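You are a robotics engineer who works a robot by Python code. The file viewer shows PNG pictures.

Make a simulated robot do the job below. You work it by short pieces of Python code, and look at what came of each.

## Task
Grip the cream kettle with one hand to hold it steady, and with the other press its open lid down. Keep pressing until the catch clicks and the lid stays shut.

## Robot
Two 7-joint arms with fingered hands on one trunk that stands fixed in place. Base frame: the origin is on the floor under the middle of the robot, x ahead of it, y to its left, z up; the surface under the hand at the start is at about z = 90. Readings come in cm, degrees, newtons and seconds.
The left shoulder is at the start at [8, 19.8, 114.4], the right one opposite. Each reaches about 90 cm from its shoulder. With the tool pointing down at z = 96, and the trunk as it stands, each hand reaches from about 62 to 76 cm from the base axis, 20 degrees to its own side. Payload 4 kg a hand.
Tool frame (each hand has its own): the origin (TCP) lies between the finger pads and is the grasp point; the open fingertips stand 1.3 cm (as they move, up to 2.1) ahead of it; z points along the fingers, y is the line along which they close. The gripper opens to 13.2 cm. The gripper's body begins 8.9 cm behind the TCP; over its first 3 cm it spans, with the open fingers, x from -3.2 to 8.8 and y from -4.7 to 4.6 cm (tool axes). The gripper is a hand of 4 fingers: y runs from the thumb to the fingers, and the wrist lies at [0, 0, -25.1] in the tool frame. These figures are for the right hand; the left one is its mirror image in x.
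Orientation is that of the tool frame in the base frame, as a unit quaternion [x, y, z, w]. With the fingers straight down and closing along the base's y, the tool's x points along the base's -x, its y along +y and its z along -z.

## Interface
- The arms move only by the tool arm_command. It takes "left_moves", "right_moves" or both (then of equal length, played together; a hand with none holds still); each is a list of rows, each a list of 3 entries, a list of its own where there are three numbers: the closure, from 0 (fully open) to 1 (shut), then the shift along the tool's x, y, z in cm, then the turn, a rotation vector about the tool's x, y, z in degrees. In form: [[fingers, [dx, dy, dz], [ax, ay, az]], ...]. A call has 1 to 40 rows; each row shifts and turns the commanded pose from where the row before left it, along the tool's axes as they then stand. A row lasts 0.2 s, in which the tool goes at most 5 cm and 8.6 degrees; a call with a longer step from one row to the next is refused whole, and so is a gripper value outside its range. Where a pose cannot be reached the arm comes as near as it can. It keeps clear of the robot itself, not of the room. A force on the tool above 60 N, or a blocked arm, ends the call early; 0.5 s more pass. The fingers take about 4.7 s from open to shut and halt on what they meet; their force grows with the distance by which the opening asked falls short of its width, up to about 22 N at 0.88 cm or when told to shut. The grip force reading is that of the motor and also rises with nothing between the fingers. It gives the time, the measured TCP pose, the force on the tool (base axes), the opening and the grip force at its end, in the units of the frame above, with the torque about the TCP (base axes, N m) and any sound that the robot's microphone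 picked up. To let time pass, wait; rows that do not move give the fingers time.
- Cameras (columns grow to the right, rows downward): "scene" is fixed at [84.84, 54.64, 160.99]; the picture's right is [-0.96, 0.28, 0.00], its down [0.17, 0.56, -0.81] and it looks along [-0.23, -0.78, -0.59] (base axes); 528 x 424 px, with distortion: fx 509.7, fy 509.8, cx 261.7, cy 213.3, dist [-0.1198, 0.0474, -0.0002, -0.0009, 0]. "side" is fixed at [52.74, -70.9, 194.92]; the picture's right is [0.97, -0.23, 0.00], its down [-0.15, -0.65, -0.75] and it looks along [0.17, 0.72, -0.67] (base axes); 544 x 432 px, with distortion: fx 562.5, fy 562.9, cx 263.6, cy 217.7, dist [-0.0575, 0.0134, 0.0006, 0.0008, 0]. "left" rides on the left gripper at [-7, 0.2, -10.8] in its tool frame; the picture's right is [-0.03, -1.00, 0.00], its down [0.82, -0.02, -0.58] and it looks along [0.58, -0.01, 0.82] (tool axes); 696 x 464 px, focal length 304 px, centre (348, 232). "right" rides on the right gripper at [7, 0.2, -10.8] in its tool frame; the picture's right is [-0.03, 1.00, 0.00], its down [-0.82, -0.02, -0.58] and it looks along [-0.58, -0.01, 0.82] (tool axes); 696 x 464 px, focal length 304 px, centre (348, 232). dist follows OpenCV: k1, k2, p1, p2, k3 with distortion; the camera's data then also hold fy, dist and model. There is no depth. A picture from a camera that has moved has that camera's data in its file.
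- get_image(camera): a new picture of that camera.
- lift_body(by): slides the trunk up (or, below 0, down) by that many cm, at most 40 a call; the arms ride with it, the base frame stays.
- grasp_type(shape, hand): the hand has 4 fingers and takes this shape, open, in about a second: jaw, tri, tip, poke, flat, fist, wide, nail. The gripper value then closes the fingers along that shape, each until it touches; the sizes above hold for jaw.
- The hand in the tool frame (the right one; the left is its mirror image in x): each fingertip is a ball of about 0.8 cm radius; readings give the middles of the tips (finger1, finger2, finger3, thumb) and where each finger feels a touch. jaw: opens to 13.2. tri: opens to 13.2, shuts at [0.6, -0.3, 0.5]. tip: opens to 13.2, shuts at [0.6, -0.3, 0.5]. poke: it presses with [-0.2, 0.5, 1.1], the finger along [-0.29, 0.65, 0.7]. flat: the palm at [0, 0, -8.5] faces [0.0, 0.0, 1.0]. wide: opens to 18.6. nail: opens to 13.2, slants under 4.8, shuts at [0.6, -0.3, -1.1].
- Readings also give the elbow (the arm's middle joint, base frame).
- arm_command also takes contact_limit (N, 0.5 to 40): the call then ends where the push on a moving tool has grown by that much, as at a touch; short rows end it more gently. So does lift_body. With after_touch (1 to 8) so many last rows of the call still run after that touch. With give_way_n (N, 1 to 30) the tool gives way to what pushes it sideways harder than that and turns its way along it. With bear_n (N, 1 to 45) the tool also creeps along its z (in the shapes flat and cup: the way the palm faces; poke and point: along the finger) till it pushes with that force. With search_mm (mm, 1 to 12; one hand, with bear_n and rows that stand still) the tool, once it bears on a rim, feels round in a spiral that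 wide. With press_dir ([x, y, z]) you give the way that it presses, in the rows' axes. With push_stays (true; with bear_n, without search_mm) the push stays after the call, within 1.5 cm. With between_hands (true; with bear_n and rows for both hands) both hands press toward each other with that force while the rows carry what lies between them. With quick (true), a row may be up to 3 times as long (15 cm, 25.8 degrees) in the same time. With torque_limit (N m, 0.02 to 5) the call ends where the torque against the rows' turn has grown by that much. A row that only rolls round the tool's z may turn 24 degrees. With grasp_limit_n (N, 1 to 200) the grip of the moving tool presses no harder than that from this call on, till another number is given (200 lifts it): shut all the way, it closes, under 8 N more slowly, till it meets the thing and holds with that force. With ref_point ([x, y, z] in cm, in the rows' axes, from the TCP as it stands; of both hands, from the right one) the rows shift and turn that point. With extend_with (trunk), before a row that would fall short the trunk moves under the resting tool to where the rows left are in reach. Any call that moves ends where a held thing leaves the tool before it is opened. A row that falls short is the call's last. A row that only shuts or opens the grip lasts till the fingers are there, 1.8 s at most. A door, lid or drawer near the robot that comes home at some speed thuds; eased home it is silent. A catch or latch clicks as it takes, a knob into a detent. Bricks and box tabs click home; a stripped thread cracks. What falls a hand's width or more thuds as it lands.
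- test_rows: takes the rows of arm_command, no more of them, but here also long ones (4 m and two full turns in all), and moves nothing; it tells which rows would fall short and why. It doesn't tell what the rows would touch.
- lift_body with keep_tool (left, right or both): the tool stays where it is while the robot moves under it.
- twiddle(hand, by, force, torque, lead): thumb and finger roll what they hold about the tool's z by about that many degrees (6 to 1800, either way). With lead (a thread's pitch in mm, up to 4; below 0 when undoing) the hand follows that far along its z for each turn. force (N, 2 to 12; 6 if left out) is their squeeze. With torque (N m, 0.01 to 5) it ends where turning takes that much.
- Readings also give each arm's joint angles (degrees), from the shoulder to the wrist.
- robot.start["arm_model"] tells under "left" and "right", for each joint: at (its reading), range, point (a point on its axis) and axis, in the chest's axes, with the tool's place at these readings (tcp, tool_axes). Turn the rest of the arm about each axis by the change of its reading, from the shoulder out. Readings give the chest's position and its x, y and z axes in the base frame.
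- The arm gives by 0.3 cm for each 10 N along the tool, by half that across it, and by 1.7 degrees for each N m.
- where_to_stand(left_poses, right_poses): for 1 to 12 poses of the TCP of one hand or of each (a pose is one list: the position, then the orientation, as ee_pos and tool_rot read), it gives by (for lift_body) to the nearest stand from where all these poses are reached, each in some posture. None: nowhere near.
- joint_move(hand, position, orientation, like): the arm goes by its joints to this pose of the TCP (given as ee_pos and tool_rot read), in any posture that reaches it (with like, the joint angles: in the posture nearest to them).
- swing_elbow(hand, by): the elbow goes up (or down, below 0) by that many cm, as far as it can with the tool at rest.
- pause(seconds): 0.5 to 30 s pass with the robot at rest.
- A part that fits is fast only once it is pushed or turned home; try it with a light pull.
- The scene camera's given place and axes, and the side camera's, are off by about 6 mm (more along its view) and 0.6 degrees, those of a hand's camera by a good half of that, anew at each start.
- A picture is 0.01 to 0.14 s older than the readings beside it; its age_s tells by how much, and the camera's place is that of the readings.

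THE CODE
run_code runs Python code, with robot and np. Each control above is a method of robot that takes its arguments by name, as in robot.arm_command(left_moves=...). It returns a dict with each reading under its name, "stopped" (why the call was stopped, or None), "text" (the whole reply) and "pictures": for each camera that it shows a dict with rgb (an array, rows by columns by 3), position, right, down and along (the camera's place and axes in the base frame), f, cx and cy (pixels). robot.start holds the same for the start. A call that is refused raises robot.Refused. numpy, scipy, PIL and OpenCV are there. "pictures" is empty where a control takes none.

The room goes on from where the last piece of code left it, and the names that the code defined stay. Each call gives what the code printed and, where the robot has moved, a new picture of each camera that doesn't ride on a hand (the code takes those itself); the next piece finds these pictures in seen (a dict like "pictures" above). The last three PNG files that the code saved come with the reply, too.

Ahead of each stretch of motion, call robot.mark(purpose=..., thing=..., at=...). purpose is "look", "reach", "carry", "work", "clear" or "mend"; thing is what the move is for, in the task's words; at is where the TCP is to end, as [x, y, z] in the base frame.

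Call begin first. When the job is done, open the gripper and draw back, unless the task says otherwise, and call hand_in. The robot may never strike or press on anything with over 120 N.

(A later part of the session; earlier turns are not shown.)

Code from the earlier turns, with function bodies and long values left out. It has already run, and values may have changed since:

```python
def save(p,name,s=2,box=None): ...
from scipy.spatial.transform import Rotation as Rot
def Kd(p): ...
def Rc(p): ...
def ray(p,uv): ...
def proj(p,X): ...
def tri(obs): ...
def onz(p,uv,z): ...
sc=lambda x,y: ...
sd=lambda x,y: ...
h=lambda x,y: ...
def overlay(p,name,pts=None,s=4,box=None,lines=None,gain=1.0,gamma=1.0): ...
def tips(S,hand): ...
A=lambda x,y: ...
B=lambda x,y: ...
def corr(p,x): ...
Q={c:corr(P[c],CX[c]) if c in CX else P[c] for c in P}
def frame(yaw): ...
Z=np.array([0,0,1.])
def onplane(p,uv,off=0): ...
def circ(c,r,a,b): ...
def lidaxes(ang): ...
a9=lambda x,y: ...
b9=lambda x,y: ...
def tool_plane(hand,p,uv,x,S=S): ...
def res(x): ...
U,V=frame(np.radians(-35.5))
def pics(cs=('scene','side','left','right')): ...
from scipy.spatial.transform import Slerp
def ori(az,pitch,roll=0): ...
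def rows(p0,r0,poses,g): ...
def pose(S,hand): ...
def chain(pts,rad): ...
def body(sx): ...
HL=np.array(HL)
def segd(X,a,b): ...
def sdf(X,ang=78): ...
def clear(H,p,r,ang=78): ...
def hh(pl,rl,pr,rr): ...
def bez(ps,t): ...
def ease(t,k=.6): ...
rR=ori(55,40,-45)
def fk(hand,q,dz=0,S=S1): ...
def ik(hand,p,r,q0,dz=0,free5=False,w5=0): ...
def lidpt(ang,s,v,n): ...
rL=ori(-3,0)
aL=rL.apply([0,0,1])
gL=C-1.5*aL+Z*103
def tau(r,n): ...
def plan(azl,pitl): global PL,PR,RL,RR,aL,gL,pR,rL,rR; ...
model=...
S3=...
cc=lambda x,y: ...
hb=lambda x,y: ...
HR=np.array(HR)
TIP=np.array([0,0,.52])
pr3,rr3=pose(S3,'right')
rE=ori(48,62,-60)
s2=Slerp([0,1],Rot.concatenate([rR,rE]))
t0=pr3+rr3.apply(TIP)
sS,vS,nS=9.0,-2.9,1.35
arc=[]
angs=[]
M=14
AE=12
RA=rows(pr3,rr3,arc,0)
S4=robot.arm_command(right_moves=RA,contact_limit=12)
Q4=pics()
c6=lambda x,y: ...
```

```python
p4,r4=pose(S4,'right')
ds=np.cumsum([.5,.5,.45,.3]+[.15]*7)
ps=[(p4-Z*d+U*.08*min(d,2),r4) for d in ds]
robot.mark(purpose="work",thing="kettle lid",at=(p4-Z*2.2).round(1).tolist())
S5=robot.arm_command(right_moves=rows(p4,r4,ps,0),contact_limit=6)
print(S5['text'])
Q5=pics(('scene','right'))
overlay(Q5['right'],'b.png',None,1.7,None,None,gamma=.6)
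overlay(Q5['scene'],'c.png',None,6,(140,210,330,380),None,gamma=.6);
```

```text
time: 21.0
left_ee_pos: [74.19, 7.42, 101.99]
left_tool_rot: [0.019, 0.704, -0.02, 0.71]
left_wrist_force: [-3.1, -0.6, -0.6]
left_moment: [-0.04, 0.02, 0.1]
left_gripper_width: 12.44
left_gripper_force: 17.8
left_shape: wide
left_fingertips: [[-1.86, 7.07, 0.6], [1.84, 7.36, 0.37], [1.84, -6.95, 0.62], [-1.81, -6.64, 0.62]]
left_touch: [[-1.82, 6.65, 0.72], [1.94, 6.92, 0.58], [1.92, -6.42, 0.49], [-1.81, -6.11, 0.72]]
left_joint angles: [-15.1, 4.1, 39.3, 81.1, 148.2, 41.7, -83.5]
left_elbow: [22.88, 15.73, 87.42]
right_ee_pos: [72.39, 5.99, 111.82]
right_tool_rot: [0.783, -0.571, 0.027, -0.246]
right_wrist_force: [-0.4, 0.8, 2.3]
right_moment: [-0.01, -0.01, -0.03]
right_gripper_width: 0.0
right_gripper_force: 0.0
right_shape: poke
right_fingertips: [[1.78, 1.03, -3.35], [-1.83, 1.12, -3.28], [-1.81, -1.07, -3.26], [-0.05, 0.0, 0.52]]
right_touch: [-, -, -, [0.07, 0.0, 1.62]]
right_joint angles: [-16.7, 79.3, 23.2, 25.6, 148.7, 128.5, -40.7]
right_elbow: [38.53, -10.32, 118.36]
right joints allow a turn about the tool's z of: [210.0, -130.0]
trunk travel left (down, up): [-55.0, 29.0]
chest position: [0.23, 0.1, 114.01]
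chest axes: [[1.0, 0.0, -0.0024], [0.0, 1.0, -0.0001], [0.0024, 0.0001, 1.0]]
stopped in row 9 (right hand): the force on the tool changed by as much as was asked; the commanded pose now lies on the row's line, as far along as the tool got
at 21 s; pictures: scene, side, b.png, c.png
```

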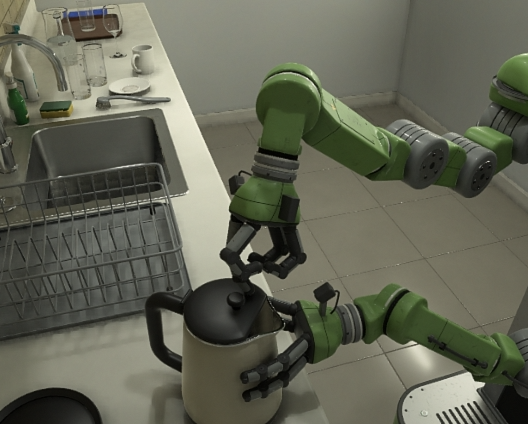

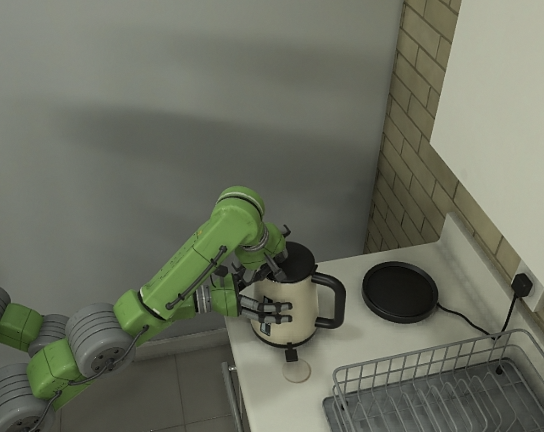

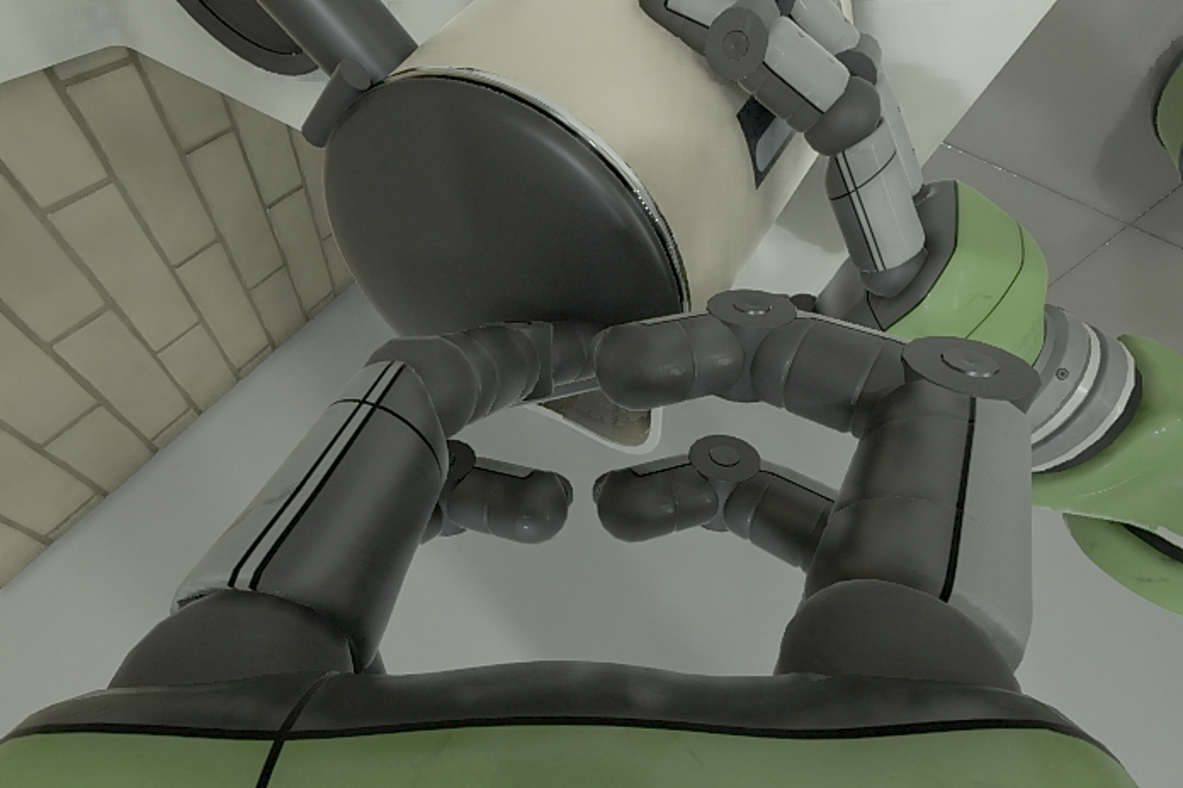

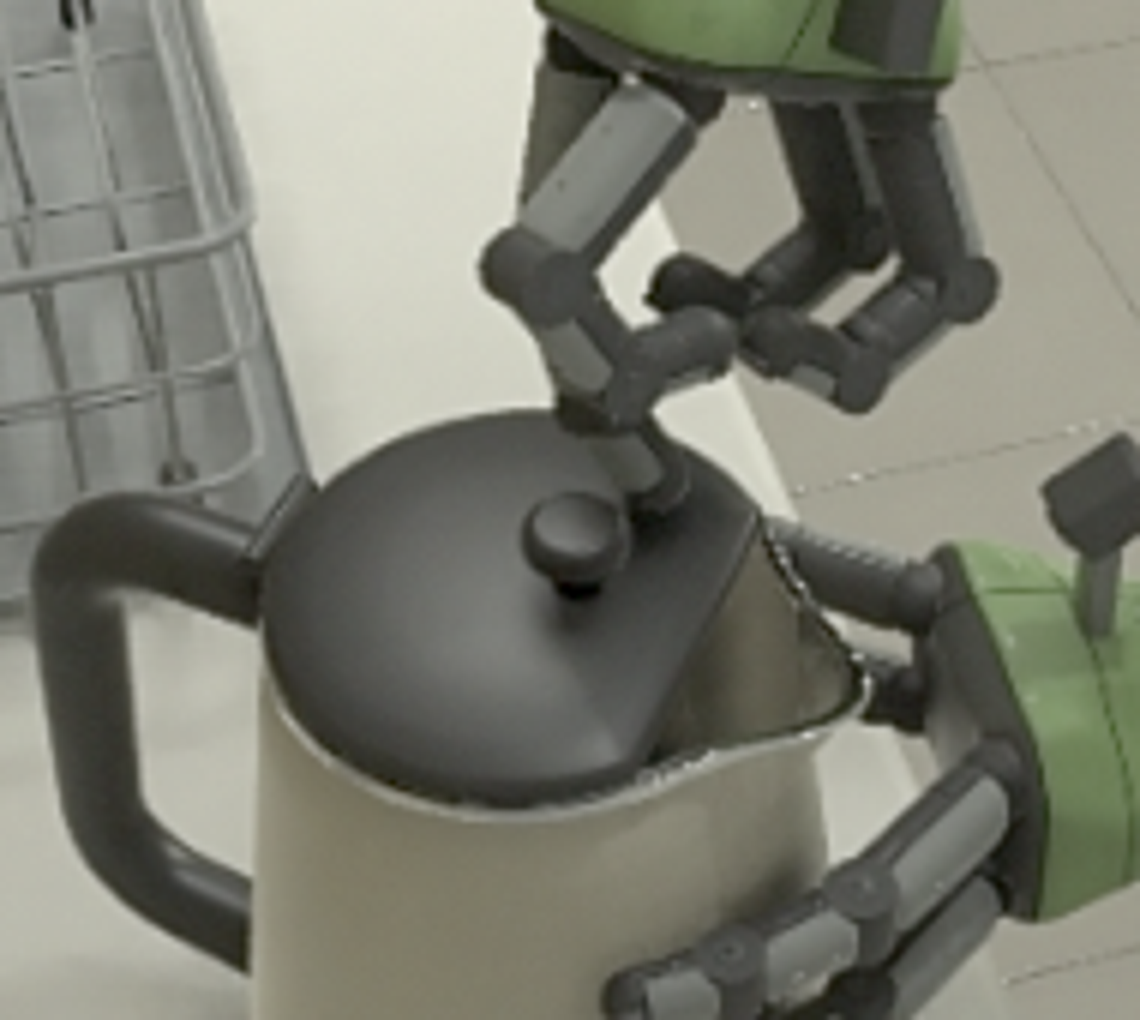

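```python
p5,r5=pose(S5,'right');pe=p5+[-6,-14,10]
ps=[(bez([p5,p5+[-1,-1.5,7],pe],ease(i/9)),r5) for i in range(1,10)]
RB=rows(p5,r5,ps,0);t=robot.test_rows(right_moves=RB);print(t['text'],[min(clear(HR,*b,0).values()) for b in ps],[hh(gL,rL,*b) for b in ps])
if 'every row is in reach' in t['text']:
    robot.mark(purpose="clear",thing="kettle lid",at=pe.round(1).tolist())
    S6=robot.arm_command(right_moves=RB);print(S6['text'])
    Q6=pics(('scene',))
    overlay(Q6['scene'],'c.png',None,6,(140,210,330,380),None,gamma=.6)
```

```text
every row is in reach
right fingertips at the last pose, as now bent (base frame): [[65.0, -11.0, 123.9], [63.8, -7.7, 124.7], [65.7, -7.2, 125.6], [66.6, -7.8, 121.4]] [1.6, 2.8, 4.6, 6.9, 8.8, 10.9, 13.1, 15.1, 16.5] [3.9, 5.1, 6.6, 8.3, 10.3, 12.5, 14.8, 16.9, 18.3]
time: 23.9
left_ee_pos: [74.2, 7.4, 101.99]
left_tool_rot: [0.018, 0.704, -0.019, 0.709]
left_wrist_force: [-3.4, 0.2, 0.1]
left_moment: [0.0, -0.05, 0.07]
left_gripper_width: 12.43
left_gripper_force: 18.5
left_shape: wide
left_fingertips: [[-1.86, 7.07, 0.6], [1.84, 7.36, 0.37], [1.85, -6.86, 0.71], [-1.78, -6.46, 0.63]]
left_touch: [[-1.84, 6.6, 0.68], [1.87, 7.01, 0.61], [1.93, -6.4, 0.45], [-1.83, -5.95, 0.69]]
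left_joint angles: [-15.1, 3.9, 40.0, 80.8, 148.3, 41.8, -83.7]
left_elbow: [22.88, 15.8, 87.52]
right_ee_pos: [66.38, -8.04, 121.93]
right_tool_rot: [0.784, -0.572, 0.027, -0.242]
right_wrist_force: [-0.3, -0.2, 0.8]
right_moment: [0.0, 0.04, 0.01]
right_gripper_width: 0.0
right_gripper_force: 0.0
right_shape: poke
right_fingertips: [[1.78, 1.03, -3.35], [-1.83, 1.12, -3.28], [-1.81, -1.07, -3.26], [0.14, -0.11, 0.47]]
right_joint angles: [-3.6, 77.8, 50.9, 9.9, 134.1, 156.3, -68.2]
right_elbow: [34.99, -18.21, 123.47]
right joints allow a turn about the tool's z of: [240.0, -110.0]
trunk travel left (down, up): [-55.0, 29.0]
chest position: [0.24, 0.07, 113.81]
chest axes: [[1.0, 0.0, -0.0026], [0.0, 1.0, 0.0002], [0.0026, -0.0002, 1.0]]
at 24 s; pictures: scene, side, c.png
```

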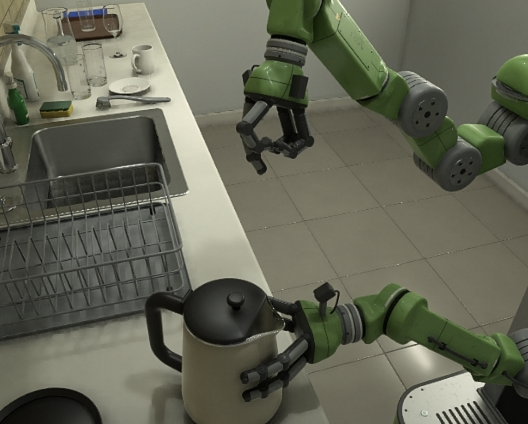

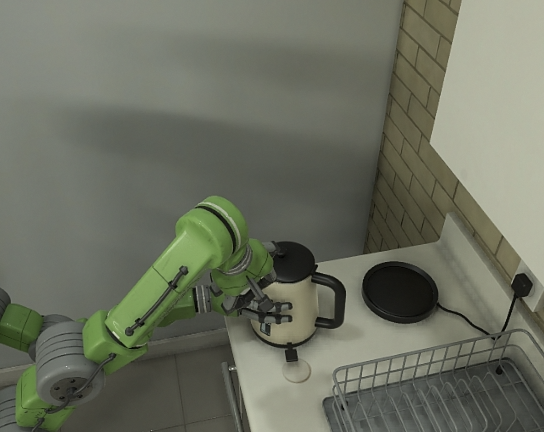

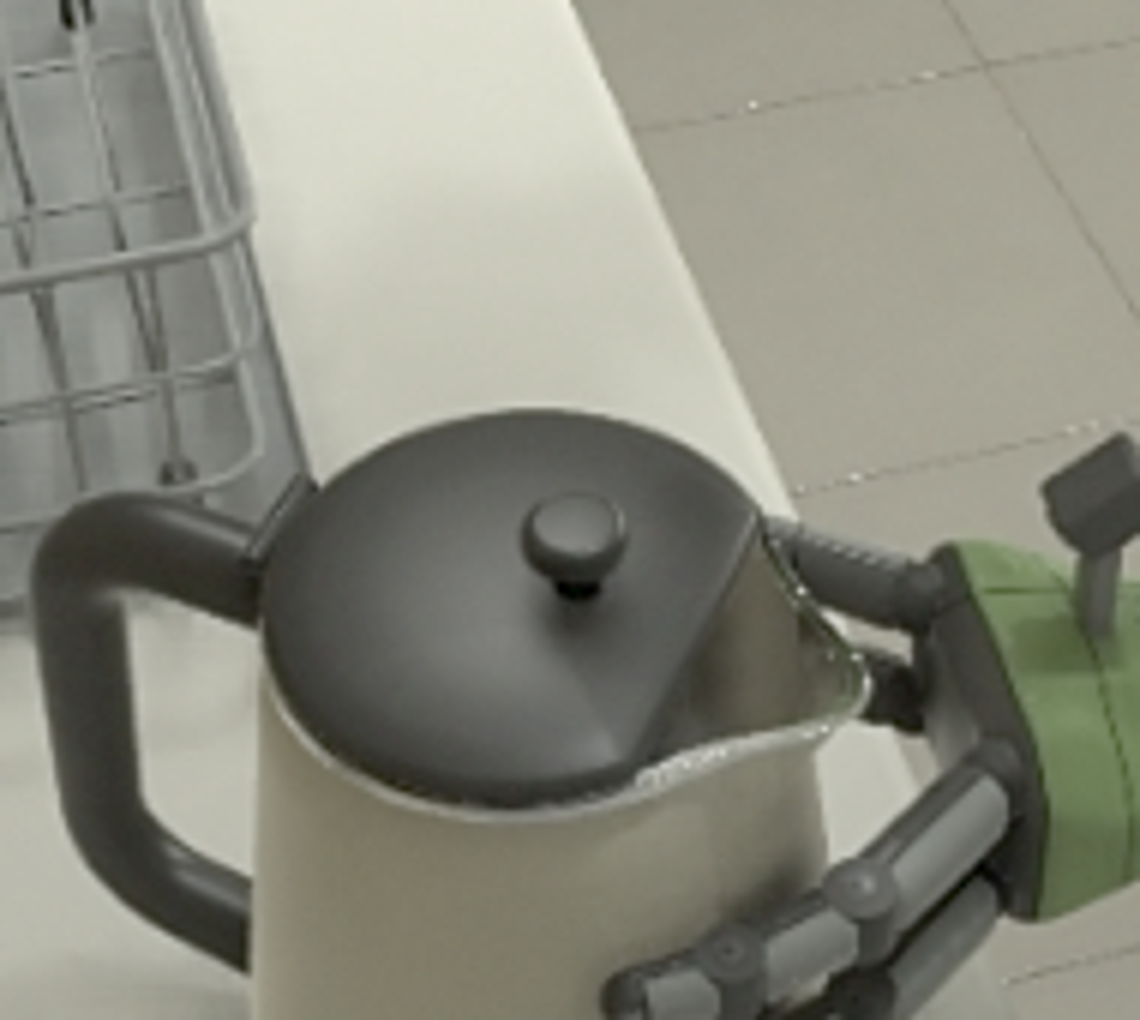

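```python
p6,r6=pose(S6,'left');pe=p6-aL*14+Z*2
ps=[(bez([p6,p6-aL*7,pe],ease(i/9)),r6) for i in range(1,10)]
RC=[[0,[0,0,0],[0,0,0]]]+rows(p6,r6,ps,0);t=robot.test_rows(left_moves=RC);print(t['text'],[min(clear(HL,*b,0).values()) for b in ps])
if 'every row is in reach' in t['text']:
    robot.mark(purpose="clear",thing="cream kettle",at=pe.round(1).tolist())
    S7=robot.arm_command(left_moves=RC);print(S7['text'])
    Q7=pics()
    overlay(Q7['scene'],'c.png',None,3.5,(110,150,400,424),model(0),gamma=.7)
    overlay(Q7['left'],'a.png',None,1.5,None,None,gamma=.7)
```

```text
every row is in reach
left fingertips at the last pose, as now bent (base frame): [[61.4, 15.1, 105.7], [61.3, 15.5, 102.1], [60.8, 1.2, 102.2], [60.7, 1.6, 105.8]] [2.2, 3.1, 4.3, 5.5, 6.9, 8.3, 9.4, 10.4, 11.1]
time: 27.5
left_ee_pos: [60.42, 8.11, 103.96]
left_tool_rot: [0.019, 0.705, -0.019, 0.708]
left_wrist_force: [0.2, 0.7, 0.4]
left_moment: [-0.02, -0.01, 0.0]
left_gripper_width: 18.55
left_gripper_force: 0.2
left_shape: wide
left_fingertips: [[-1.78, 10.1, -1.15], [1.75, 10.25, -1.3], [1.86, -10.27, -1.34], [-1.77, -10.05, -1.42]]
left_joint angles: [-20.6, -21.6, 49.2, 107.0, 141.2, 54.6, -87.4]
left_elbow: [12.54, 17.91, 85.27]
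right_ee_pos: [66.31, -7.92, 121.64]
right_tool_rot: [0.784, -0.571, 0.027, -0.241]
right_wrist_force: [-0.3, 0.0, 0.0]
right_moment: [-0.01, -0.05, 0.01]
right_gripper_width: 0.0
right_gripper_force: 0.1
right_shape: poke
right_fingertips: [[1.78, 1.03, -3.35], [-1.83, 1.12, -3.28], [-1.81, -1.07, -3.26], [0.14, -0.11, 0.47]]
right_joint angles: [-3.6, 77.5, 51.2, 9.9, 134.1, 156.3, -68.2]
right_elbow: [35.19, -17.95, 123.53]
left joints allow a turn about the tool's z of: [90.0, -260.0]
trunk travel left (down, up): [-55.0, 29.0]
chest position: [0.21, 0.09, 113.81]
chest axes: [[1.0, 0.0, -0.0023], [0.0, 1.0, 0.0], [0.0023, 0.0, 1.0]]
at 28 s; pictures: scene, side, c.png, a.png
```

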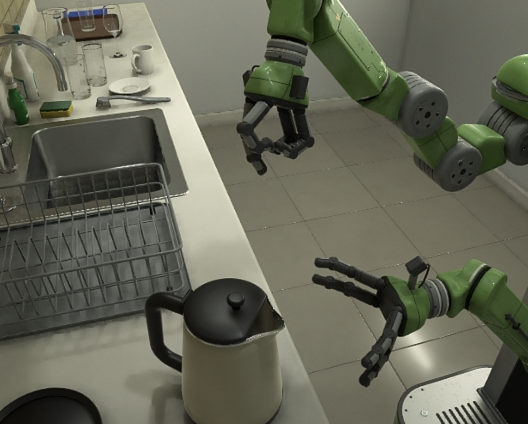

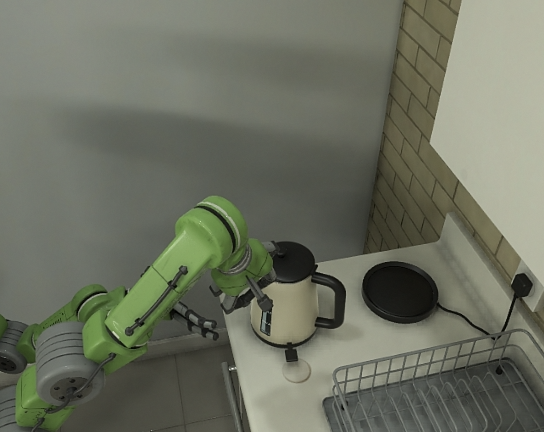

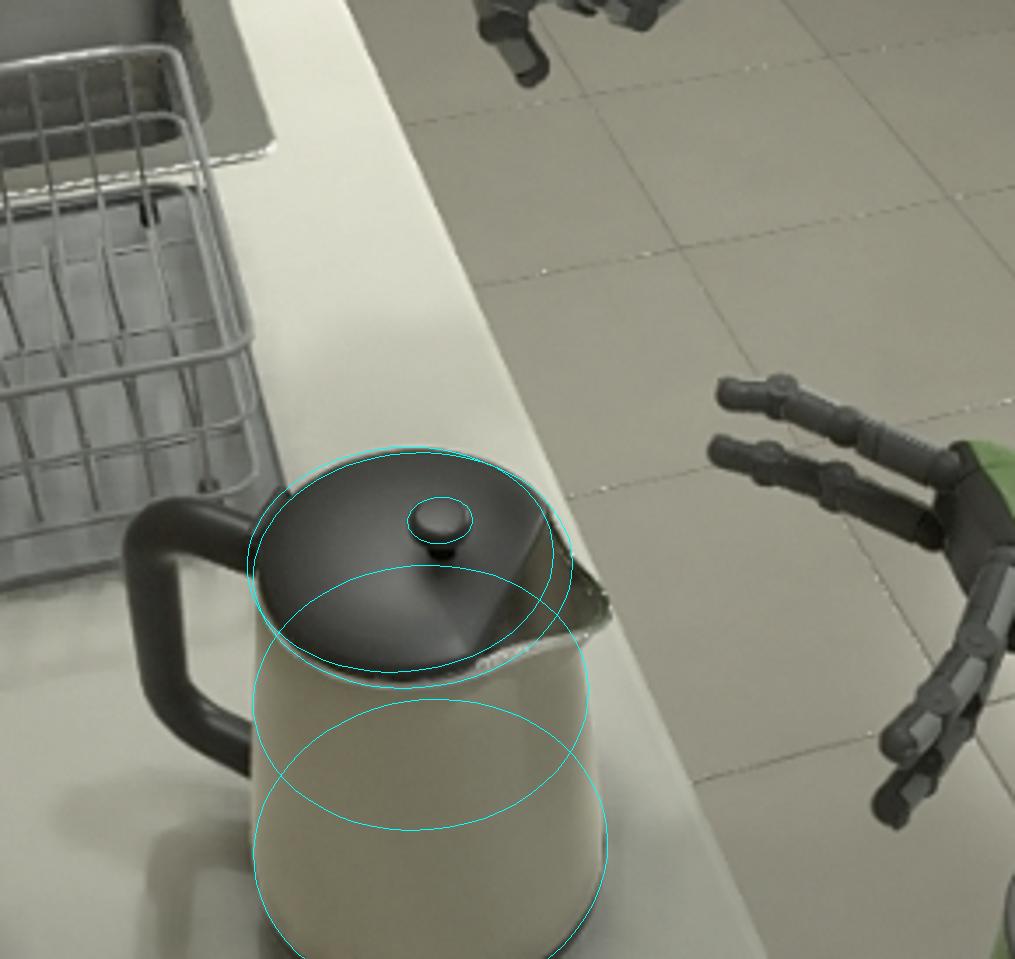

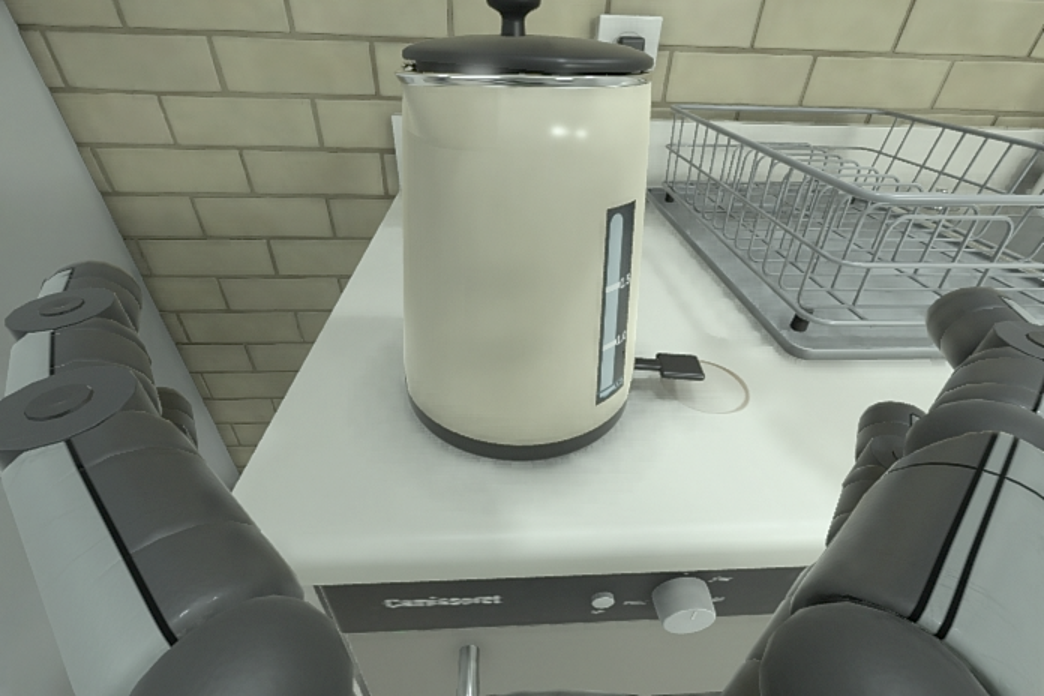

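```python
overlay(Q7['left'],'a.png',None,6,(255,0,450,80),None,gamma=.6);
```

```text
at 28 s; pictures: a.png
```

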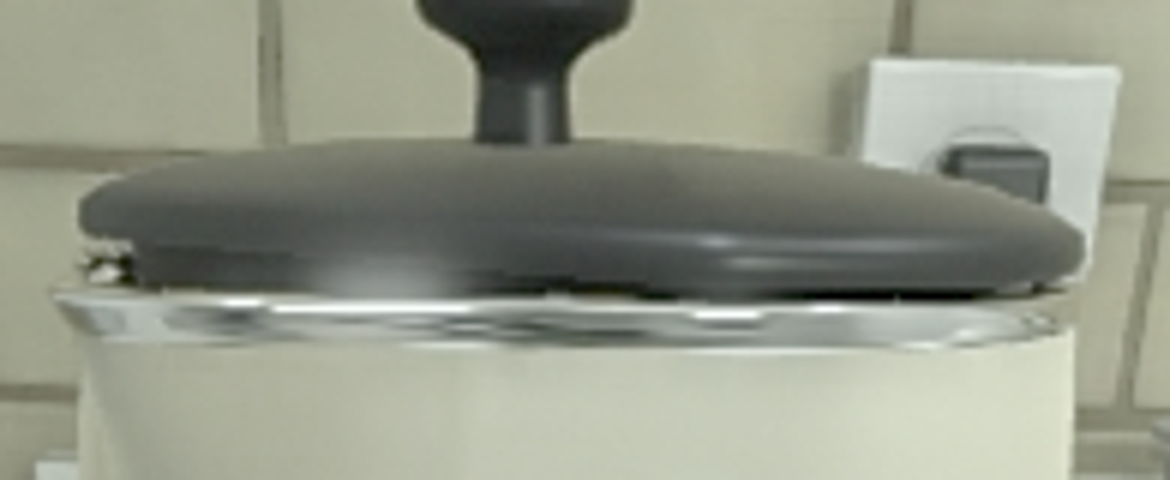

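```python
robot.mark(purpose="clear",thing="kettle lid",at=[float(v) for v in S7['right_ee_pos']])
S8=robot.grasp_type(shape='jaw',hand='right');print(S8['text'])
```

```text
time: 28.4
left_ee_pos: [60.61, 8.15, 104.01]
left_tool_rot: [0.019, 0.705, -0.019, 0.708]
left_wrist_force: [0.4, -0.6, -0.4]
left_moment: [0.02, -0.03, 0.0]
left_gripper_width: 18.55
left_gripper_force: 0.0
left_shape: wide
left_fingertips: [[-1.78, 10.1, -1.15], [1.75, 10.25, -1.3], [1.86, -10.27, -1.34], [-1.77, -10.05, -1.42]]
left_joint angles: [-20.6, -21.6, 49.2, 106.9, 141.1, 54.6, -87.4]
left_elbow: [12.54, 17.91, 85.27]
right_ee_pos: [66.34, -7.92, 121.62]
right_tool_rot: [0.784, -0.571, 0.027, -0.241]
right_wrist_force: [-0.5, 0.2, -0.6]
right_moment: [0.0, 0.0, -0.01]
right_gripper_width: 13.02
right_gripper_force: 0.1
right_shape: jaw
right_fingertips: [[1.74, 7.22, 0.46], [-1.86, 7.13, 0.52], [-1.78, -7.17, 0.53], [1.74, -7.28, 0.65]]
right_joint angles: [-3.6, 77.5, 51.3, 9.9, 134.1, 156.3, -68.2]
right_elbow: [35.19, -17.95, 123.53]
trunk travel left (down, up): [-55.0, 29.0]
chest position: [0.24, 0.08, 113.81]
chest axes: [[1.0, 0.0, -0.0026], [0.0, 1.0, 0.0001], [0.0026, -0.0001, 1.0]]
at 28 s; pictures: scene, side
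```

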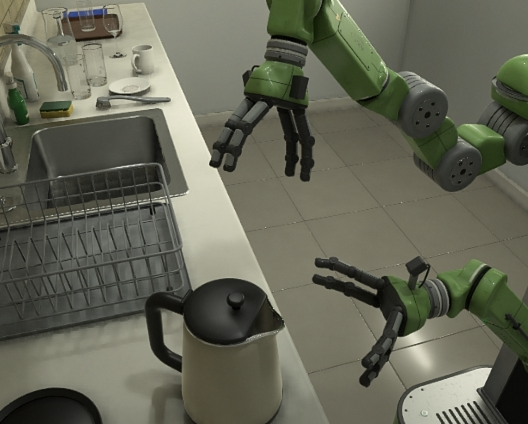

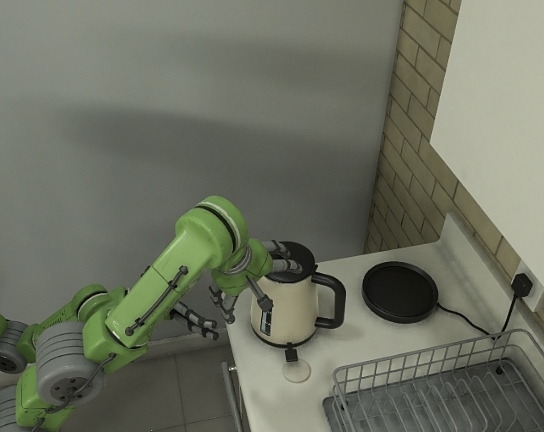

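Request:
hand_in()

```text
Handed in.
```

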